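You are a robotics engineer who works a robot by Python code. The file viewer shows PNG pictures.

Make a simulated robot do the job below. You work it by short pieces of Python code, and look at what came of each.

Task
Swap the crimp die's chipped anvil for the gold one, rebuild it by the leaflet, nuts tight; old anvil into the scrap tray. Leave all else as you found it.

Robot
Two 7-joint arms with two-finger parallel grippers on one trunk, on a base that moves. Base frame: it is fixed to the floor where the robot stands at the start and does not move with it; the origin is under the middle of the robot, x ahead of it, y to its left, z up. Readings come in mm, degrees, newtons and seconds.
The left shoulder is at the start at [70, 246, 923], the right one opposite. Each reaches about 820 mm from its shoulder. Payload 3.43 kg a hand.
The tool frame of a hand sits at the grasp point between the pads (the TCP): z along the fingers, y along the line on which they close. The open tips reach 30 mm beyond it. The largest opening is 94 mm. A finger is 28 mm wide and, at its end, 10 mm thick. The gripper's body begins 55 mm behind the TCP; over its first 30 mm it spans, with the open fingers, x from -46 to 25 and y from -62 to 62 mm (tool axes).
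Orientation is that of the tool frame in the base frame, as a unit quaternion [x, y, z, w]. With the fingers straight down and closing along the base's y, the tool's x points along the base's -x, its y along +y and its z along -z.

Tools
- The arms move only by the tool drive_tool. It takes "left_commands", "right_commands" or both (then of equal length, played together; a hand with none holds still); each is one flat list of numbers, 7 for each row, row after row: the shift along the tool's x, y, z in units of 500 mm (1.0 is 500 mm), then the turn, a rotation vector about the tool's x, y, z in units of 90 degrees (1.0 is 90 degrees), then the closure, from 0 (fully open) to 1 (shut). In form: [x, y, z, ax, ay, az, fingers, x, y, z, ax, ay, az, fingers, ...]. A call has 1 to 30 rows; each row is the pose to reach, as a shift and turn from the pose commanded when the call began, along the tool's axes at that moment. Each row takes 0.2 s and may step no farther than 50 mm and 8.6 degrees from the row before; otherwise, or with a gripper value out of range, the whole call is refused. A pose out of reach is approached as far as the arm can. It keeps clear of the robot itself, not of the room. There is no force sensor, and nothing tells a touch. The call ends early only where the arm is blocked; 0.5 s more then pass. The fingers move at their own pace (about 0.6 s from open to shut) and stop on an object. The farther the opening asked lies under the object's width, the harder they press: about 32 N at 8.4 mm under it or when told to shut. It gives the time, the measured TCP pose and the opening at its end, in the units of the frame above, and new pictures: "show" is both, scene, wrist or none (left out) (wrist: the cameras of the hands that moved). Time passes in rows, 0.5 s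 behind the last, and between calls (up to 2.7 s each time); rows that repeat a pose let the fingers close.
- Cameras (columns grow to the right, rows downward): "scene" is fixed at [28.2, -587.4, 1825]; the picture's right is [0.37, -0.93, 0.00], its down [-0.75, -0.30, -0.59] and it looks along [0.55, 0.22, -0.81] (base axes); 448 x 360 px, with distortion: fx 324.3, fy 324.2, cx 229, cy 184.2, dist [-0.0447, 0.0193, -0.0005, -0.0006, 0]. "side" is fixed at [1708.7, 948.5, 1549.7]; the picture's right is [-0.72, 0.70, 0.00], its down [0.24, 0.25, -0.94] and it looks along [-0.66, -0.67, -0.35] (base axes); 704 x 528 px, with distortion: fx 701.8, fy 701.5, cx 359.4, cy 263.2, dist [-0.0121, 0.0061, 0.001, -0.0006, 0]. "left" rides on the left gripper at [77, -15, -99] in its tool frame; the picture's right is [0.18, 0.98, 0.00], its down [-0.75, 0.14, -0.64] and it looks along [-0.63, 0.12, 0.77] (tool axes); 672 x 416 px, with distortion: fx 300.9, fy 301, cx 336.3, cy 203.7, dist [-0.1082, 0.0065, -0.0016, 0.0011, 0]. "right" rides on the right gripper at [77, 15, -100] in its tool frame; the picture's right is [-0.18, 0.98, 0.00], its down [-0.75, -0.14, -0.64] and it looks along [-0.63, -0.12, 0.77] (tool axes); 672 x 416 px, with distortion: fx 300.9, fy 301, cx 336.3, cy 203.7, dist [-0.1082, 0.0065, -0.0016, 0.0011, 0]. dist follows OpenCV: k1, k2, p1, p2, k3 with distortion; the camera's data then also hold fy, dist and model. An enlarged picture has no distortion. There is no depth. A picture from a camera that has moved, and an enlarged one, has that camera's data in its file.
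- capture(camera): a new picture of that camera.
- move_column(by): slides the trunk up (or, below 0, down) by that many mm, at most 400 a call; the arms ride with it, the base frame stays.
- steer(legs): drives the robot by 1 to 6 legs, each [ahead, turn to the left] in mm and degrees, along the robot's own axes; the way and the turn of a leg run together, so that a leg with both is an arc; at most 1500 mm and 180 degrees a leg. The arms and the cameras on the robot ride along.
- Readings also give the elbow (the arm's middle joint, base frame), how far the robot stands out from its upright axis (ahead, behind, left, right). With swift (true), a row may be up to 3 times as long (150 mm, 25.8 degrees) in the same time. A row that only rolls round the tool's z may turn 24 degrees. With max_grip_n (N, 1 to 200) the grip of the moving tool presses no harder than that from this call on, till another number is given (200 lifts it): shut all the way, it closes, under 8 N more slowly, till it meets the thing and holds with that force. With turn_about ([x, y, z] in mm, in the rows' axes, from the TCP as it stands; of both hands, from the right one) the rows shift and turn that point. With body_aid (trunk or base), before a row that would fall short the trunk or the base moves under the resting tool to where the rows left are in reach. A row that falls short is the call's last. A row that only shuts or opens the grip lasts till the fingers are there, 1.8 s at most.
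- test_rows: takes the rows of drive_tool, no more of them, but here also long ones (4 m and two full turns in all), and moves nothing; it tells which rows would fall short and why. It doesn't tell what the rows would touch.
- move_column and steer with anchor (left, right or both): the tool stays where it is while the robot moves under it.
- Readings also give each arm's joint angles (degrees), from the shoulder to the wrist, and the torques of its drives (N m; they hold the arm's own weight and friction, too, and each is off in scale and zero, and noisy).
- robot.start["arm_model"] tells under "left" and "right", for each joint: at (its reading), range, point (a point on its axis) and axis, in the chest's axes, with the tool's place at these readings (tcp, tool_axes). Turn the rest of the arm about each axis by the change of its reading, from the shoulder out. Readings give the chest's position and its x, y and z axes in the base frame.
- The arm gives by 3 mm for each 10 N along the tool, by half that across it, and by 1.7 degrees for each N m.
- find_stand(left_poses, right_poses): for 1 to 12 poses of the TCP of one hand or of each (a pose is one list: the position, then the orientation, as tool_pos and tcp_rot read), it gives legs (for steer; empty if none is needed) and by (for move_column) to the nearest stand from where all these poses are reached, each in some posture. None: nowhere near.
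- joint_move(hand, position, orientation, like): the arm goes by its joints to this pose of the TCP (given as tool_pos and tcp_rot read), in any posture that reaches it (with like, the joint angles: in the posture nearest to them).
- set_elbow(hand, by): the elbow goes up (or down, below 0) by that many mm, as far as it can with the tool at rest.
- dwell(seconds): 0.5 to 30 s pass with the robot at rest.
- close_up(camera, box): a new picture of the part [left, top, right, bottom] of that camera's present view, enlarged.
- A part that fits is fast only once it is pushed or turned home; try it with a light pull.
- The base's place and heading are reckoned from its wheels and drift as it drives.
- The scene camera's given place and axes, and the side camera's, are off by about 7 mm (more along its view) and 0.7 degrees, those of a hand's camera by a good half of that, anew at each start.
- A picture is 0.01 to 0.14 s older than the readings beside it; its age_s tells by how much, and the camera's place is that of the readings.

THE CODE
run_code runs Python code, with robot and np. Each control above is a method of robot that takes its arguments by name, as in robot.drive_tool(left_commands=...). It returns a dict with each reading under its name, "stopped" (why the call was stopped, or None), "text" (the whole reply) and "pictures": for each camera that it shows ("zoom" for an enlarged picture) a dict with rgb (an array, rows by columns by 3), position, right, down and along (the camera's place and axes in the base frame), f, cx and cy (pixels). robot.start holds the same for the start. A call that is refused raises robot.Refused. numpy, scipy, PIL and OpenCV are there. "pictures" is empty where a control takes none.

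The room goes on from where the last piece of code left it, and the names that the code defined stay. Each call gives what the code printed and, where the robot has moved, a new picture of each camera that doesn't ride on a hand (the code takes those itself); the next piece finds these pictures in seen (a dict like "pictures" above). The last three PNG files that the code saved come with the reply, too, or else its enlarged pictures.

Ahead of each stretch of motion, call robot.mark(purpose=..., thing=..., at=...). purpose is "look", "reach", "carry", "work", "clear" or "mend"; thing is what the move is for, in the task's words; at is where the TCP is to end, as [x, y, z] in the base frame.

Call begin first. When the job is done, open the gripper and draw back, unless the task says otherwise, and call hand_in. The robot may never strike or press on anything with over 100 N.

Request:
begin()

```text
The code runs in /workdir/runs/start0.
t: 0.0
left_tool_pos: [549.0, 206.0, 1116.8]
left_tcp_rot: [0.001, 1.0, 0.0, 0.001]
left_width: 94.3
left_joint angles: [145.6, 1.9, 18.6, 33.3, 48.7, -149.9, 70.9]
left_joint torques: [14.62, 1.61, 1.66, -6.75, -0.02, 0.14, -0.21]
left_elbow: [257.8, 247.2, 1144.9]
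right_tool_pos: [370.6, -206.7, 1063.0]
right_tcp_rot: [-0.002, 1.0, 0.001, 0.001]
right_width: 93.8
right_joint angles: [169.6, 41.2, 49.8, 100.2, 12.6, -130.8, 92.1]
right_joint torques: [7.99, -4.05, 4.68, -5.48, -0.04, -0.01, 0.01]
right_elbow: [130.2, -420.6, 1147.0]
trunk travel left (down, up): [-503.0, 337.0]
robot x, y, heading: [-4.7, -3.3, 0.1]
stands out: [605.0, 272.0, 309.0, 500.0]
chest position: [0.2, 0.2, 923.5]
chest axes: [[1.0, 0.0, -0.0001], [0.0, 1.0, 0.0], [0.0001, 0.0, 1.0]]
at 0 s; pictures: scene, side
```

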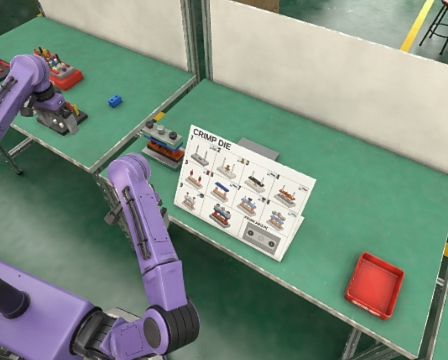

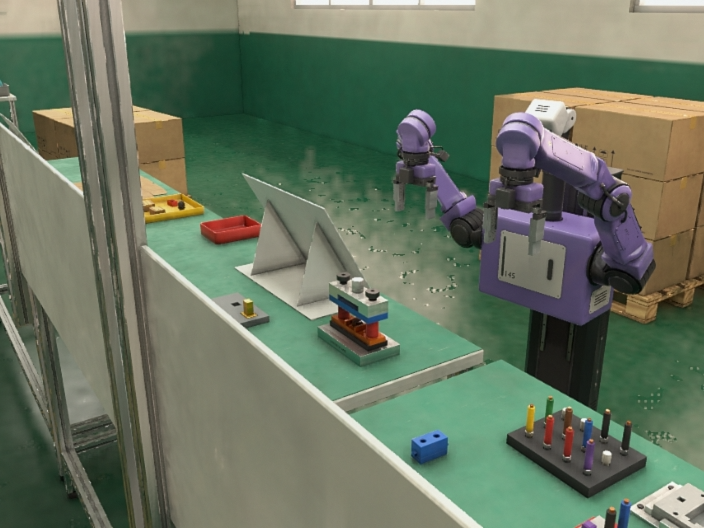

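```python
from PIL import Image
import cv2, json
print(robot.start.keys())
print(robot.start['arm_model'])
def save(p,name,scale=1):
    im=Image.fromarray(np.asarray(p['rgb']).astype(np.uint8))
    if scale!=1: im=im.resize((int(im.width*scale),int(im.height*scale)),Image.LANCZOS)
    im.save(name)
z1=robot.close_up(camera='scene',box=[170,115,320,265])
print(z1.keys(), {k:(v if k!='rgb' else v.shape) for k,v in z1['pictures']['zoom'].items()})
save(z1['pictures']['zoom'],'a.png')
z2=robot.close_up(camera='side',box=[300,260,420,380])
save(z2['pictures']['zoom'],'b.png')
z3=robot.close_up(camera='scene',box=[125,105,200,180])
save(z3['pictures']['zoom'],'c.png')
```

```text
dict_keys(['stopped', 'text', 't', 'left_tool_pos', 'left_tcp_rot', 'left_width', 'left_joint angles', 'left_joint torques', 'left_elbow', 'right_tool_pos', 'right_tcp_rot', 'right_width', 'right_joint angles', 'right_joint torques', 'right_elbow', 'trunk travel left (down, up)', 'robot x, y, heading', 'stands out', 'chest position', 'chest axes', 'pictures', 'arm_model'])
{'left': {'at': [145.64, 1.9, 18.57, 33.32, 48.72, -149.9, 70.85], 'range': [[-66.0, 170.0], [-23.0, 147.0], [-147.0, 147.0], [2.0, 144.0], [-164.0, 164.0], [-164.0, 164.0], [-172.0, 172.0]], 'point': [[69.9, 177.1, 0.1], [69.9, 246.3, 0.1], [118.9, 249.2, 71.7], [256.6, 246.5, 223.4], [343.0, 239.2, 292.7], [548.7, 205.7, 383.8], [548.9, 205.8, 328.8]], 'axis': [[0.0, -1.0, 0.0], [-0.8255, 0.0, 0.5644], [-0.564, -0.0332, -0.8251], [0.2452, 0.9474, -0.2058], [-0.9045, 0.1471, -0.4004], [-0.8196, -0.2827, 0.4984], [-0.0021, -0.0004, 1.0]], 'slides': [False, False, False, False, False, False, False], 'tcp': [549.1, 205.8, 193.8], 'tool_axes': [[-1.0, 0.0019, -0.0021], [0.0019, 1.0, 0.0004], [0.0021, 0.0004, -1.0]]}, 'right': {'at':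 [169.6, 41.18, 49.8, 100.17, 12.57, -130.79, 92.08], 'range': [[-66.0, 170.0], [-23.0, 147.0], [-147.0, 147.0], [2.0, 144.0], [-164.0, 164.0], [-164.0, 164.0], [-172.0, 172.0]], 'point': [[69.9, -177.0, 0.1], [69.9, -246.2, 0.1], [81.7, -303.4, 64.4], [130.7, -419.8, 225.7], [212.4, -363.0, 275.1], [369.3, -207.8, 330.0], [369.4, -207.8, 275.0]], 'axis': [[0.0, -1.0, 0.0], [0.9836, 0.0, -0.1804], [0.1358, -0.6583, 0.7404], [-0.6746, 0.4859, 0.5557], [0.6902, 0.6822, 0.2414], [0.866, 0.0336, -0.4989], [0.0014, 0.0011, -1.0]], 'slides': [False, False, False, False, False, False, False], 'tcp': [369.6, -207.6, 140.0], 'tool_axes': [[-1.0, -0.0018, -0.0014], [-0.0018, 1.0, 0.0011], [0.0014, 0.0011, -1.0]]}}
dict_keys(['stopped', 'text', '2.37 times; it has an f, cx and cy of its own', 'pictures']) {'position': array([  28.2, -587.4, 1825. ]), 'right': array([ 0.371 , -0.9286,  0.    ]), 'down': array([-0.7489, -0.2992, -0.5913]), 'along': array([ 0.5491,  0.2194, -0.8064]), 'f': 770.1, 'cx': 185.4, 'cy': 165.1, 'age_s': 0.033, 'rgb': (358, 448, 3)}
at 0 s; pictures: a.png, b.png, c.png
```

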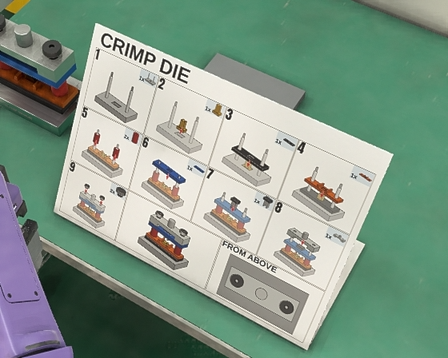

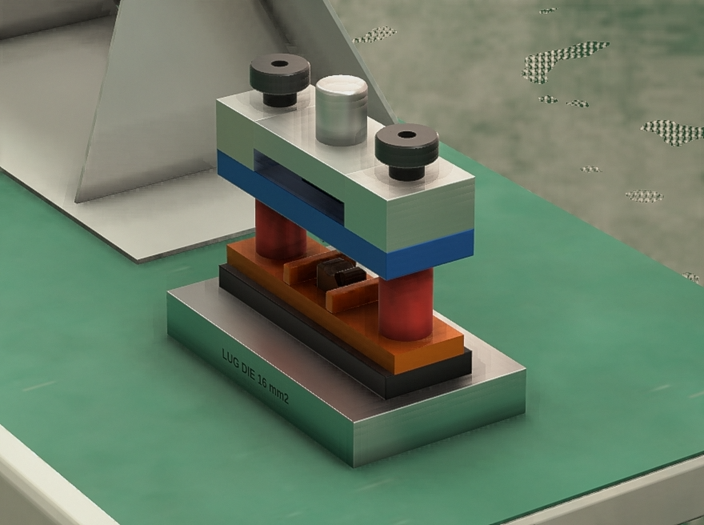

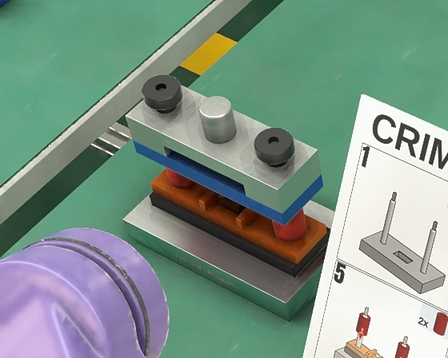

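```python
def zoom(cam,box):
    return robot.close_up(camera=cam,box=box)['pictures']['zoom']
def tile(ps,name,cols=2,scale=1):
    ims=[Image.fromarray(np.asarray(p['rgb']).astype(np.uint8)) for p in ps]
    if scale!=1: ims=[im.resize((int(im.width*scale),int(im.height*scale)),Image.LANCZOS) for im in ims]
    w=max(i.width for i in ims);h=max(i.height for i in ims)
    rows=(len(ims)+cols-1)//cols
    T=Image.new('RGB',(w*cols,h*rows))
    for k,i in enumerate(ims): T.paste(i,((k%cols)*w,(k//cols)*h))
    T.save(name)
ps=[zoom('scene',b) for b in ([183,135,245,185],[238,155,310,213],[178,160,240,210],[230,185,302,243])]
tile(ps[:2],'a.png',2,2)
tile(ps[2:],'b.png',2,2)
ps=[zoom('scene',b) for b in ([172,185,237,237],[230,208,295,260])]
tile(ps,'c.png',2,2)
```

```text
at 0 s; pictures: a.png, b.png, c.png
```

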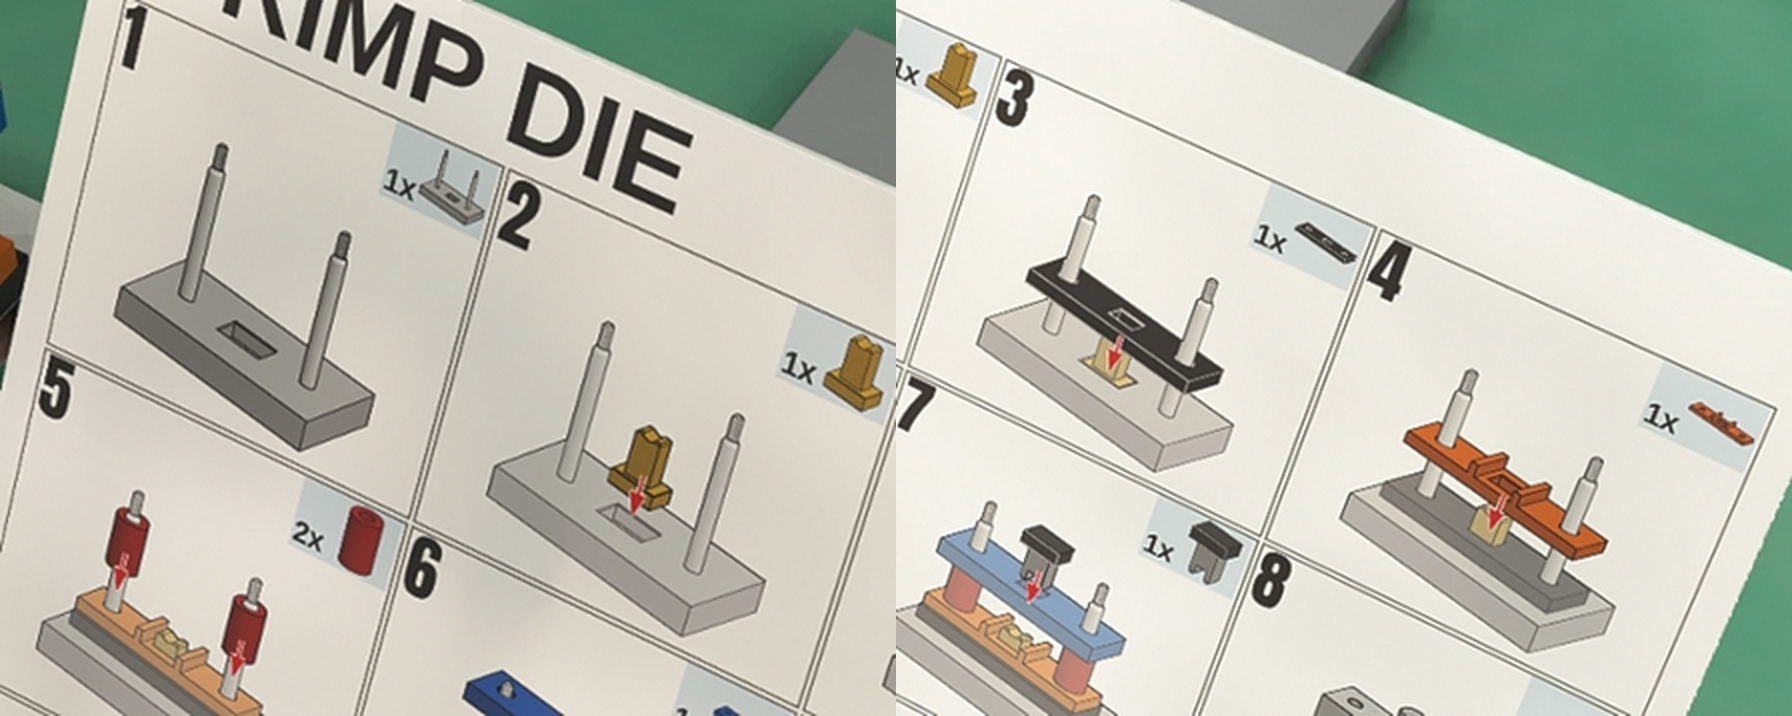

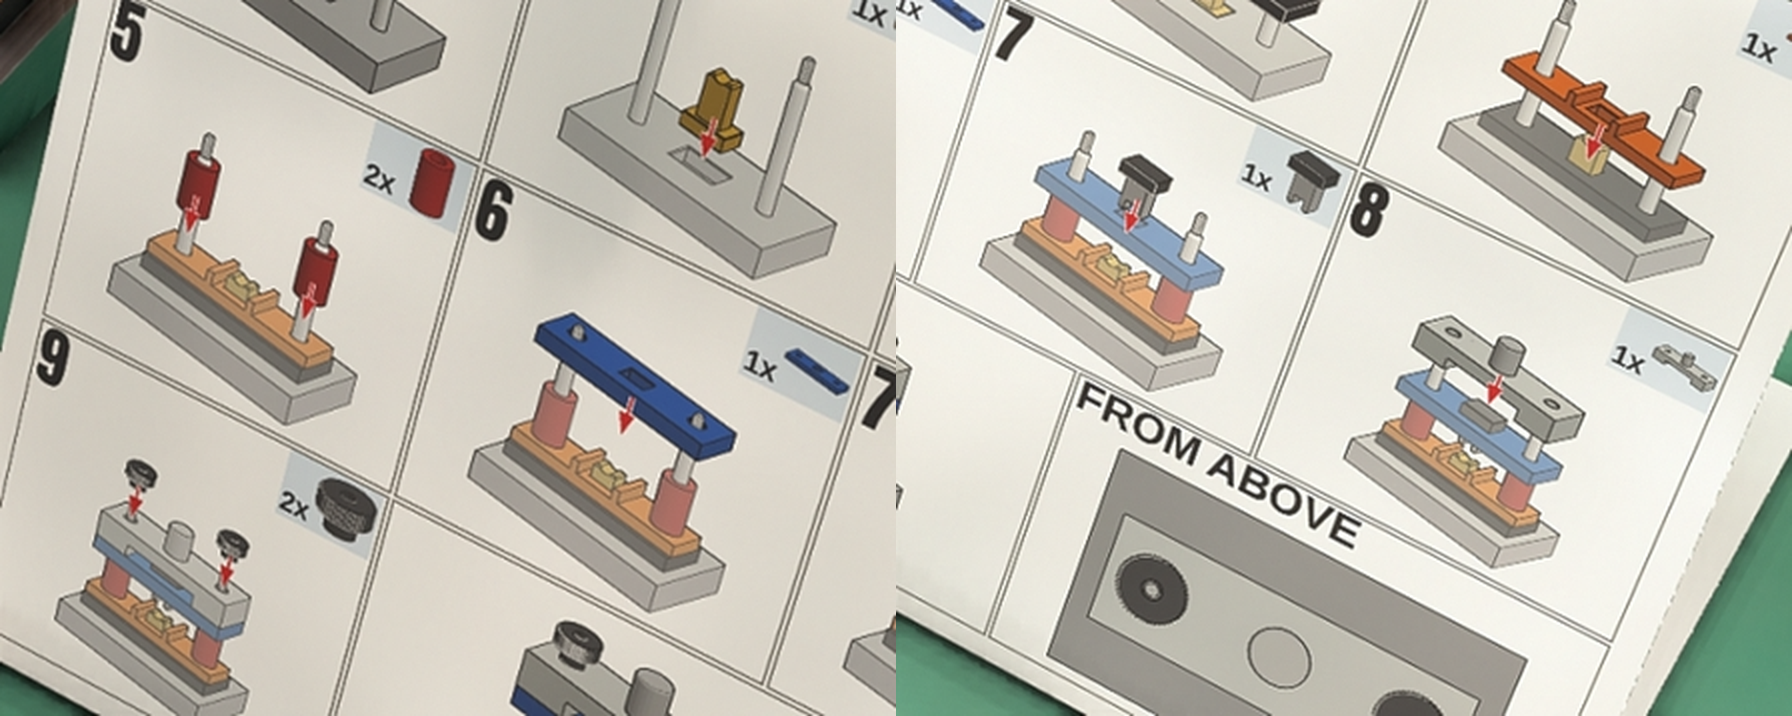

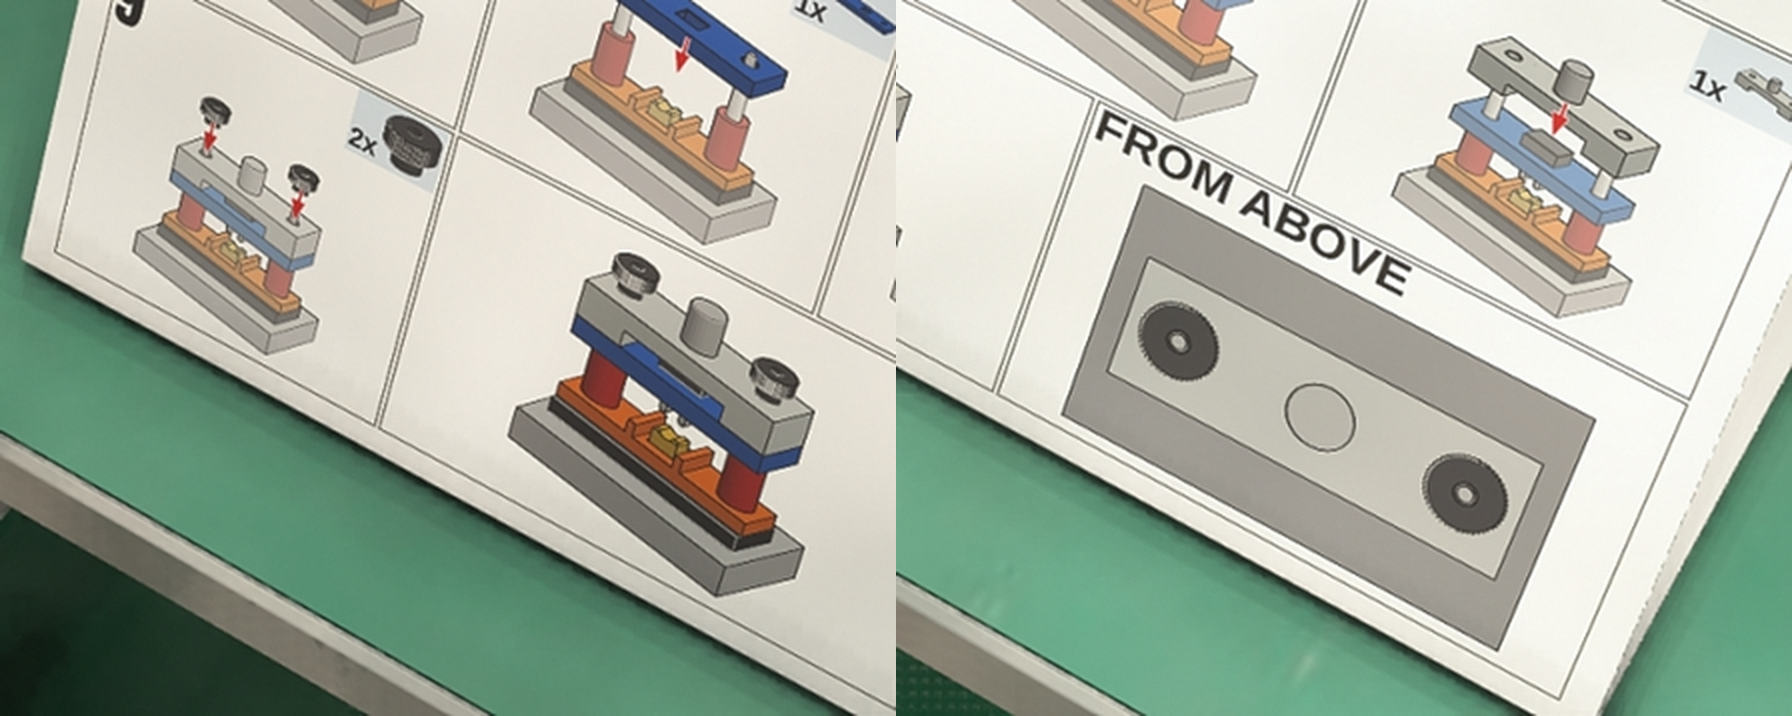

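```python
ps=[zoom('side',b) for b in ([195,270,295,345],[130,175,280,260])]
tile(ps,'a.png',2,1.3)
ps=[zoom('scene',b) for b in ([330,240,430,330],[215,110,300,180])]
tile(ps,'b.png',2,2)
L=robot.capture(camera='left')['pictures']['left'];R=robot.capture(camera='right')['pictures']['right']
tile([L,R],'c.png',2,1.4)
print({k:v for k,v in L.items() if k!='rgb'})
print({k:v for k,v in R.items() if k!='rgb'})
```

```text
{'position': array([ 470.9,  191. , 1215.4]), 'right': array([-1.815e-01,  9.834e-01, -4.000e-04]), 'down': array([0.7532, 0.1393, 0.6429]), 'along': array([ 0.6323,  0.1164, -0.766 ]), 'f': 300.9, 'cx': 336.3, 'cy': 203.7, 'fy': 301.0, 'dist': array([-0.1082,  0.0065, -0.0016,  0.0011,  0.    ]), 'model': 'radial', 'age_s': 0.04}
{'position': array([ 290.9, -191.6, 1162.6]), 'right': array([0.1839, 0.9829, 0.0016]), 'down': array([ 0.7518, -0.1417,  0.644 ]), 'along': array([ 0.6332, -0.1172, -0.765 ]), 'f': 300.9, 'cx': 336.3, 'cy': 203.7, 'fy': 301.0, 'dist': array([-0.1082,  0.0065, -0.0016,  0.0011,  0.    ]), 'model': 'radial', 'age_s': 0.021}
at 0 s; pictures: a.png, b.png, c.png
```

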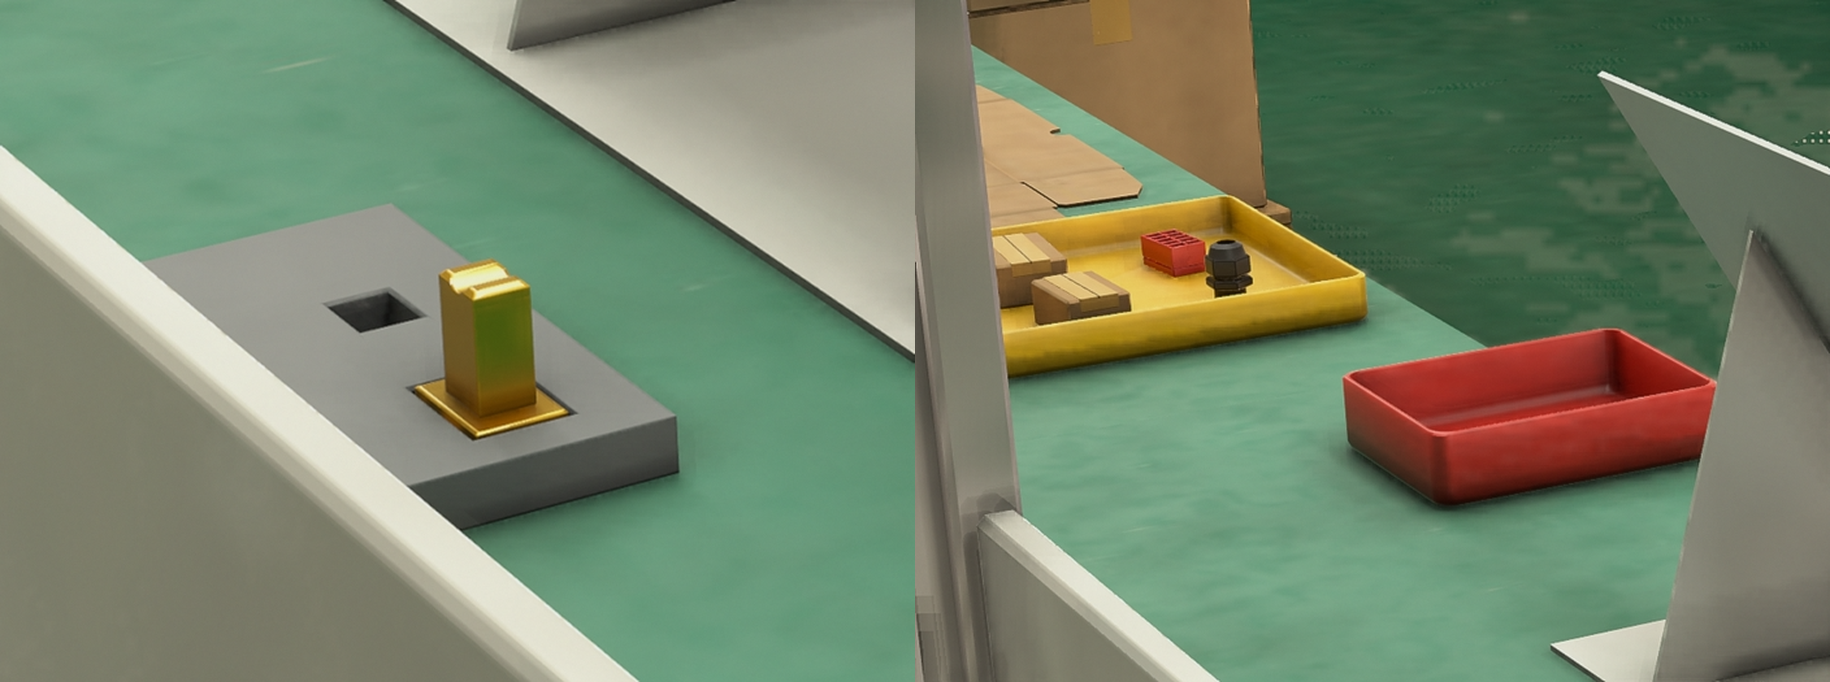

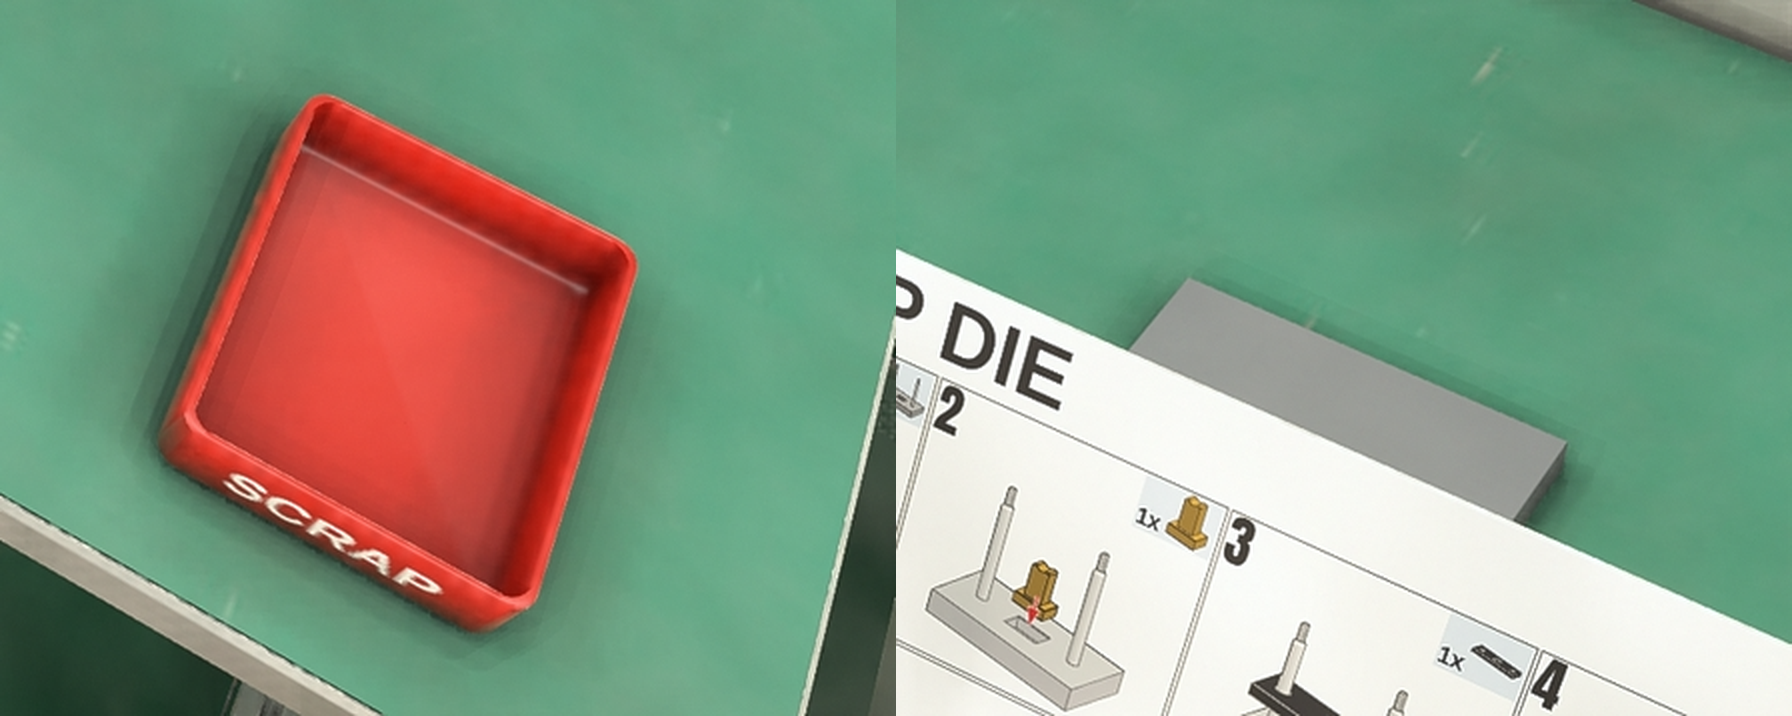

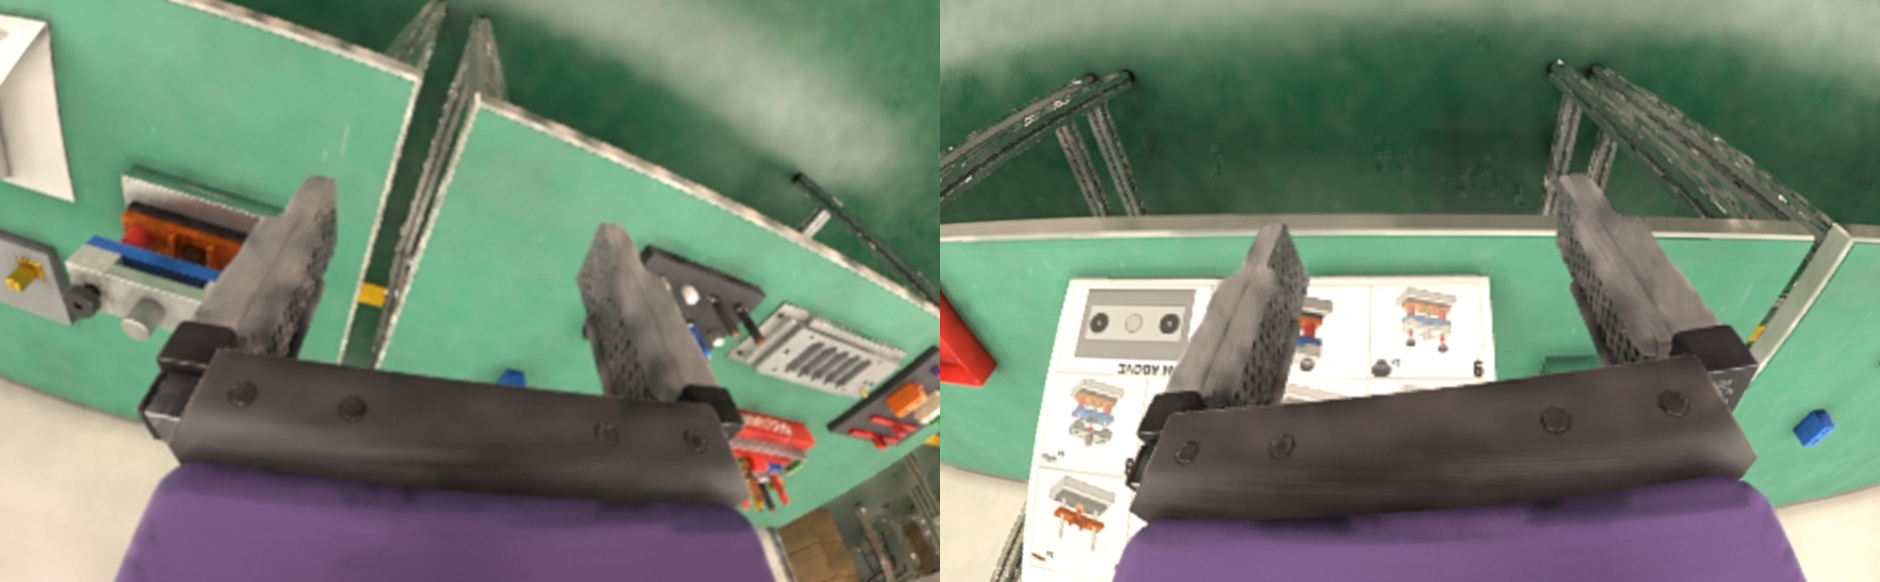

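```python
from scipy.spatial.transform import Rotation as Rot
from scipy.optimize import least_squares
def ray(p,u,v):
    x=(u-p['cx'])/p['f']; y=(v-p['cy'])/p.get('fy',p['f'])
    if 'dist' in p and p['dist'] is not None:
        q=cv2.undistortPoints(np.array([[[u,v]]],float),np.array([[p['f'],0,p['cx']],[0,p.get('fy',p['f']),p['cy']],[0,0,1]]),np.array(p['dist'],float))[0,0]
        x,y=q
    d=np.array(p['along'])+x*np.array(p['right'])+y*np.array(p['down'])
    return np.array(p['position'],float),d/np.linalg.norm(d)
def proj(p,P):
    P=np.atleast_2d(np.array(P,float))-np.array(p['position'])
    x=P@np.array(p['right']);y=P@np.array(p['down']);z=P@np.array(p['along'])
    x=x/z;y=y/z
    if 'dist' in p and p['dist'] is not None:
        k1,k2,p1,p2,k3=p['dist'];r2=x*x+y*y;g=1+k1*r2+k2*r2*r2+k3*r2**3
        x,y=x*g+2*p1*x*y+p2*(r2+2*x*x), y*g+p1*(r2+2*y*y)+2*p2*x*y
    return np.stack([p['cx']+p['f']*x,p['cy']+p.get('fy',p['f'])*y],1)
def tri(obs):
    A=np.zeros((3,3));b=np.zeros(3);rs=[]
    for p,u,v in obs:
        o,d=ray(p,u,v);M=np.eye(3)-np.outer(d,d);A+=M;b+=M@o;rs.append((o,M))
    X=np.linalg.solve(A,b)
    return X,[round(float(np.linalg.norm(M@(X-o))),1) for o,M in rs]
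def onz(p,u,v,z):
    o,d=ray(p,u,v);return o+d*(z-o[2])/d[2]
np.set_printoptions(precision=2,suppress=True)
S=z2['pictures']['zoom'];C=z3['pictures']['zoom']
print('nut near side(+y)',tri([(S,407,134),(C,161,88)]))
print('nut -y',tri([(S,280,63),(C,274,141)]))
print('shank',tri([(S,342,84),(C,215,107)]))
print('top corner -x+y',tri([(S,474,175),(C,125,118)]))
print('top corner +x-y',tri([(S,217,98),(C,318,150)]))
print('base corner -x+y top',tri([(S,526,368),(C,123,221)]))
Lz=zoom('left',[0,90,260,260]);save(Lz,'a.png',2)
print({k:v for k,v in Lz.items() if k!='rgb'},Lz['rgb'].shape)
sc=robot.start['pictures']['scene'];sd=robot.start['pictures']['side']
save(sc,'b.png',3);save(sd,'c.png',2)
```

```text
nut near side(+y) (array([749.28,  13.44, 992.78]), [5.6, 5.6])
nut -y (array([730.51, -94.77, 993.16]), [5.4, 5.4])
shank (array([ 740.06,  -40.4 , 1000.15]), [5.4, 5.4])
top corner -x+y (array([726.86,  36.8 , 972.38]), [6.1, 6.1])
top corner +x-y (array([ 751.56, -118.73,  973.1 ]), [5.6, 5.6])
base corner -x+y top (array([704.94,  52.25, 868.34]), [5.5, 5.5])
{'position': array([ 470.9,  191. , 1215.4]), 'right': array([-0.18,  0.98, -0.  ]), 'down': array([0.75, 0.14, 0.64]), 'along': array([ 0.63,  0.12, -0.77]), 'f': 576.8, 'cx': 819.3, 'cy': 276.9, 'age_s': 0.04} (416, 672, 3)
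at 0 s; pictures: a.png, b.png, c.png
```

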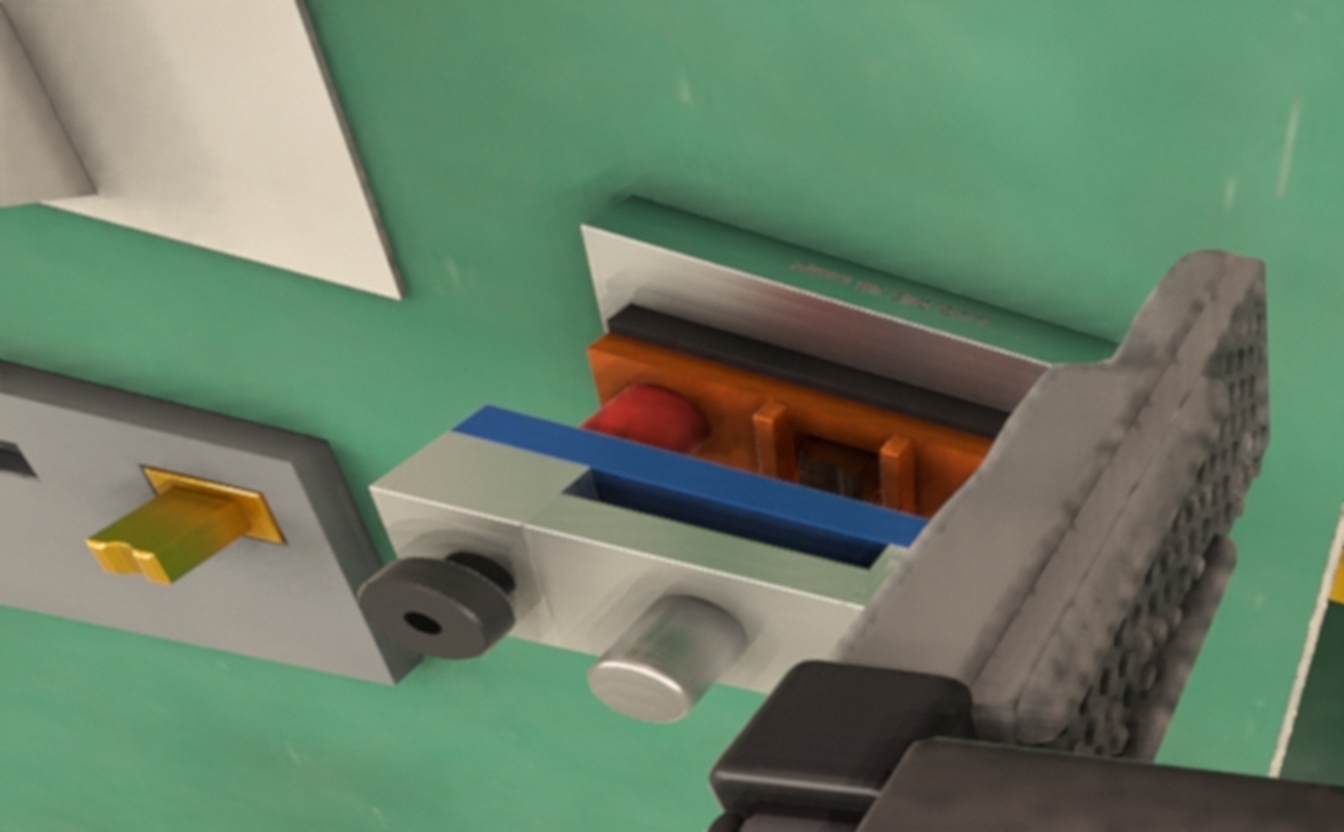

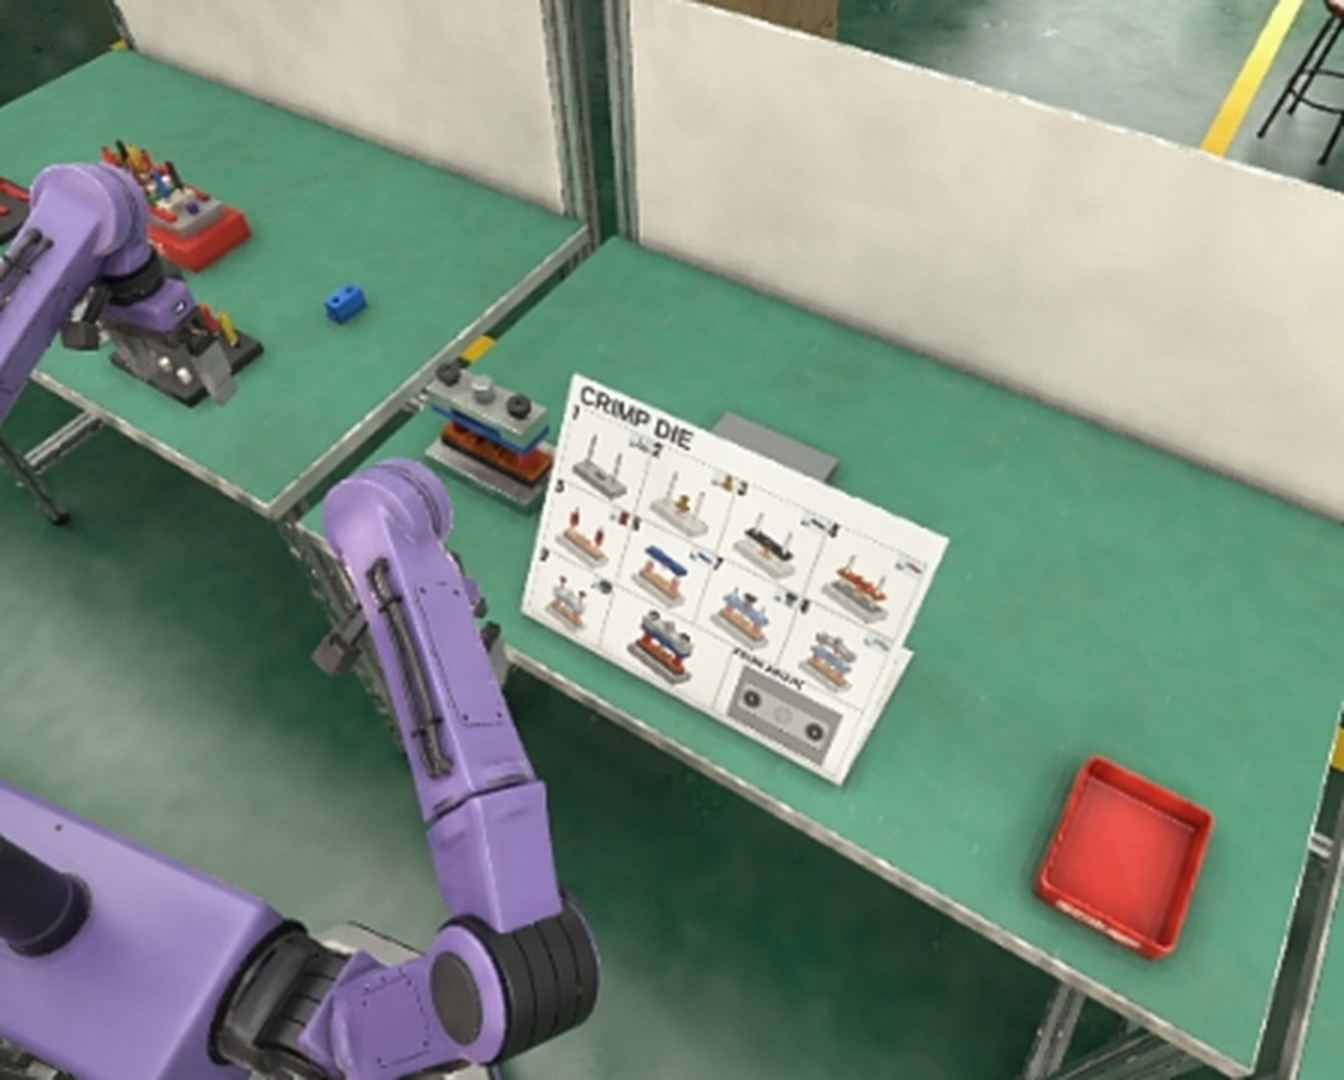

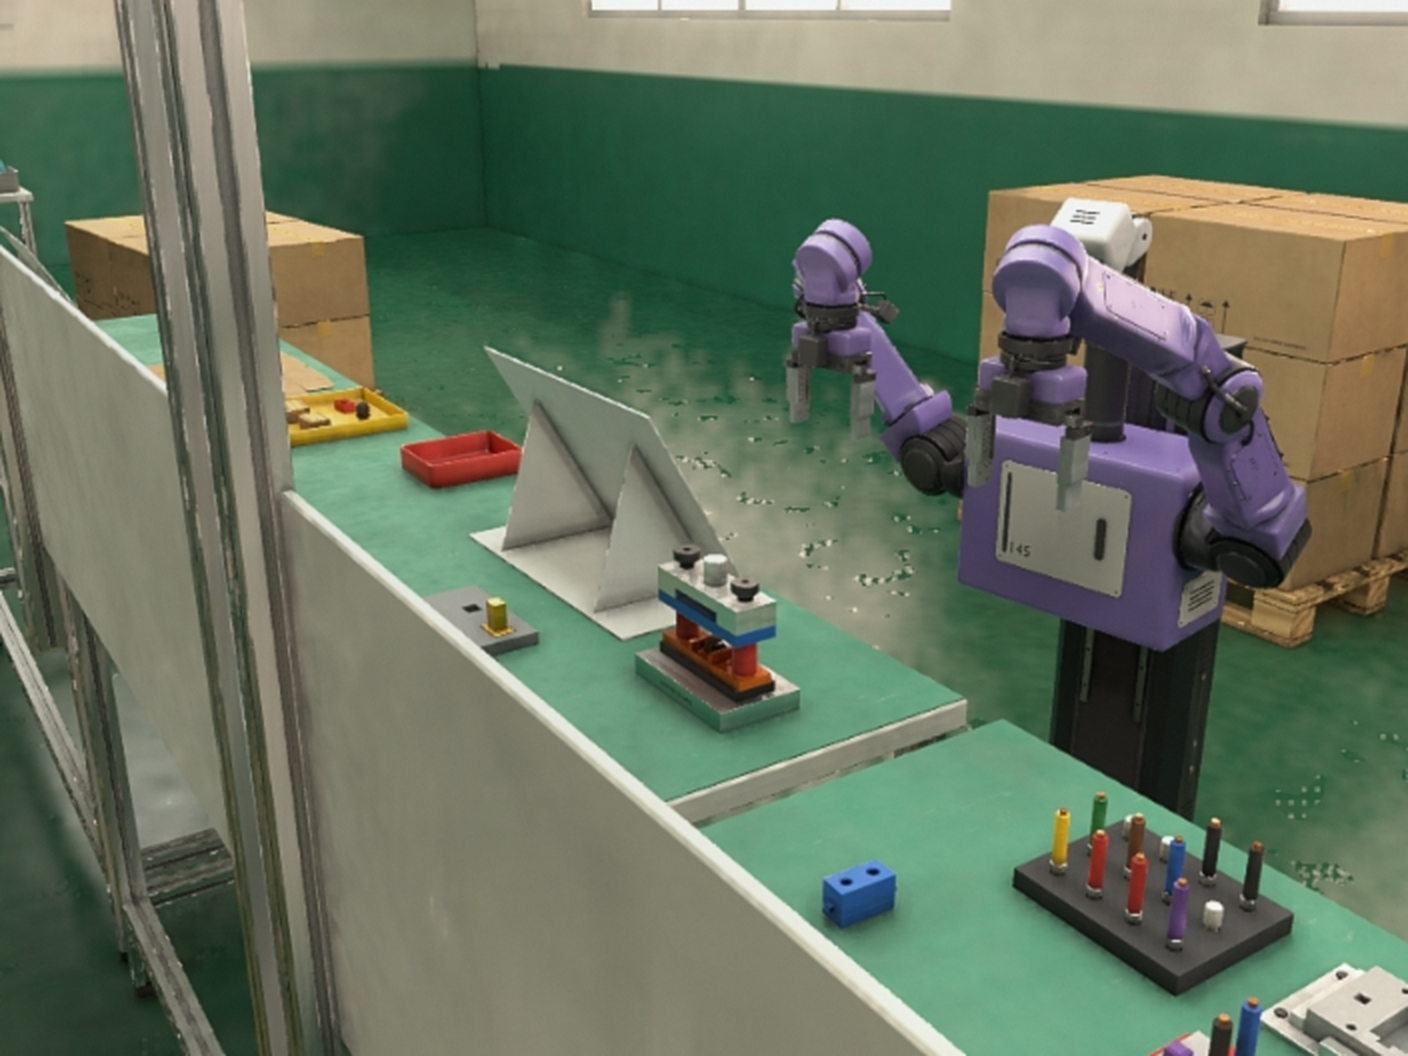

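```python
print('nut-y 3 cams',tri([(S,280,63),(C,274,141),(Lz,422/2,623/2)]))
print('nut-y S,L',tri([(S,280,63),(Lz,422/2,623/2)]))
print('nut-y C,L',tri([(C,274,141),(Lz,422/2,623/2)]))
print('shank C,L',tri([(C,215,107),(Lz,637/2,690/2)]))
print('shank S,L',tri([(S,342,84),(Lz,637/2,690/2)]))
print('base -x-y top',tri([(C,287,303),(Lz,582/2,226/2)]),'bottom',tri([(C,290,320),(Lz,632/2,196/2)]))
print('top -x-y top',tri([(C,273,191),(Lz,371/2,488/2)]))
zt=845
for n,(u,v) in dict(tFL=(298,520),tBL=(617,238),tFR=(1252,1072),leafFL=(522,610),leafFR=(842,785),leafBR=(913,652),tray1=(1037,893),tray2=(1160,958),n_FR=(270,503),n_BR=(585,225),blue=(345,312)).items():
    print(n,onz(sc,u/3,v/3,zt))
for n,(u,v) in dict(h1=(728,411),h2=(838,460)).items(): print(n,onz(sc,u/3,v/3,zt+15))
for n,(u,v) in dict(t1=(1096,757),t2=(1213,812),t3=(1170,952),t4=(1040,875)).items(): print(n,onz(sc,u/3,v/3,zt+40))
for n,(u,v) in dict(tFL=(965,700),leafBL=(622,638),leafBR=(471,536),hold=(537,645),nFR=(1003,720),blue=(858,915)).items(): print(n,onz(sd,u/2,v/2,zt))
print('leaf top L',tri([(sc,574/3,374/3),(sd,649/2,415/2)]))
print('leaf top R',tri([(sc,949/3,540/3),(sd,486/2,347/2)]))
print('table corner',tri([(sc,298/3,520/3),(sd,965/2,700/2)]))
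print('gold top',tri([(Lz,128/2,560/2),(sd,496/2,601/2)]))
print('holder corner',tri([(Lz,293/2,463/2),(sd,537/2,633/2)]))
```

```text
nut-y 3 cams (array([734.66, -90.96, 992.55]), [6.0, 6.5, 3.5])
nut-y S,L (array([738.78, -91.62, 994.17]), [3.1, 3.1])
nut-y C,L (array([733.13, -87.87, 990.91]), [4.0, 4.0])
shank C,L (array([741.63, -33.64, 998.62]), [3.4, 3.4])
shank S,L (array([ 747.93,  -37.73, 1000.84]), [3.1, 3.1])
base -x-y top (array([ 680.07, -109.21,  867.1 ]), [4.7, 4.7]) bottom (array([ 679.99, -108.59,  844.43]), [4.4, 4.4])
top -x-y top (array([ 703.07, -100.35,  972.04]), [5.1, 5.1])
tFL [557.84 163.95 845.  ]
tBL [1249.42   24.55  845.  ]
tFR [  340.82 -1017.73   845.  ]
leafFL [ 542.85 -168.79  845.  ]
leafFR [ 471.3  -588.41  845.  ]
leafBR [ 659.76 -618.74  845.  ]
tray1 [ 432.45 -803.96  845.  ]
tray2 [ 412.95 -927.39  845.  ]
n_FR [567.86 215.11 845.  ]
n_BR [1262.25   88.9   845.  ]
blue [926.66 338.17 845.  ]
h1 [ 931.08 -287.53  860.  ]
h2 [ 900.76 -454.16  860.  ]
t1 [ 580.55 -827.97  885.  ]
t2 [ 562.96 -948.73  885.  ]
t3 [ 406.17 -921.73  885.  ]
t4 [ 434.49 -794.73  885.  ]
tFL [566.78 161.58 845.  ]
leafBL [ 728.7  -219.51  845.  ]
leafBR [ 657.97 -630.47  845.  ]
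hold [ 812.99 -274.58  845.  ]
nFR [575.27 216.93 845.  ]
blue [943.65 330.26 845.  ]
leaf top L (array([ 688.8 , -200.98, 1114.49]), [5.6, 5.6])
leaf top R (array([ 620.36, -614.61, 1112.76]), [4.2, 4.2])
table corner (array([560.61, 161.73, 843.49]), [3.7, 3.7])
gold top (array([ 842.22, -307.98,  895.63]), [4.3, 4.3])
holder corner (array([ 815.43, -267.65,  860.29]), [3.4, 3.4])
at 0 s; pictures: none, as the robot has not moved
```

```python
g1=zoom('side',[440,140,600,260]);g2=zoom('side',[350,100,510,220]);g3=zoom('scene',[0,50,110,140]);g4=zoom('scene',[85,150,190,245])
tile([g1,g2],'a.png',2,1.3);tile([g3,g4],'b.png',2,2)
tile([zoom('side',[500,230,704,420]),zoom('scene',[0,220,210,360])],'c.png',2,1.3)
```

```text
at 0 s; pictures: a.png, b.png, c.png
```

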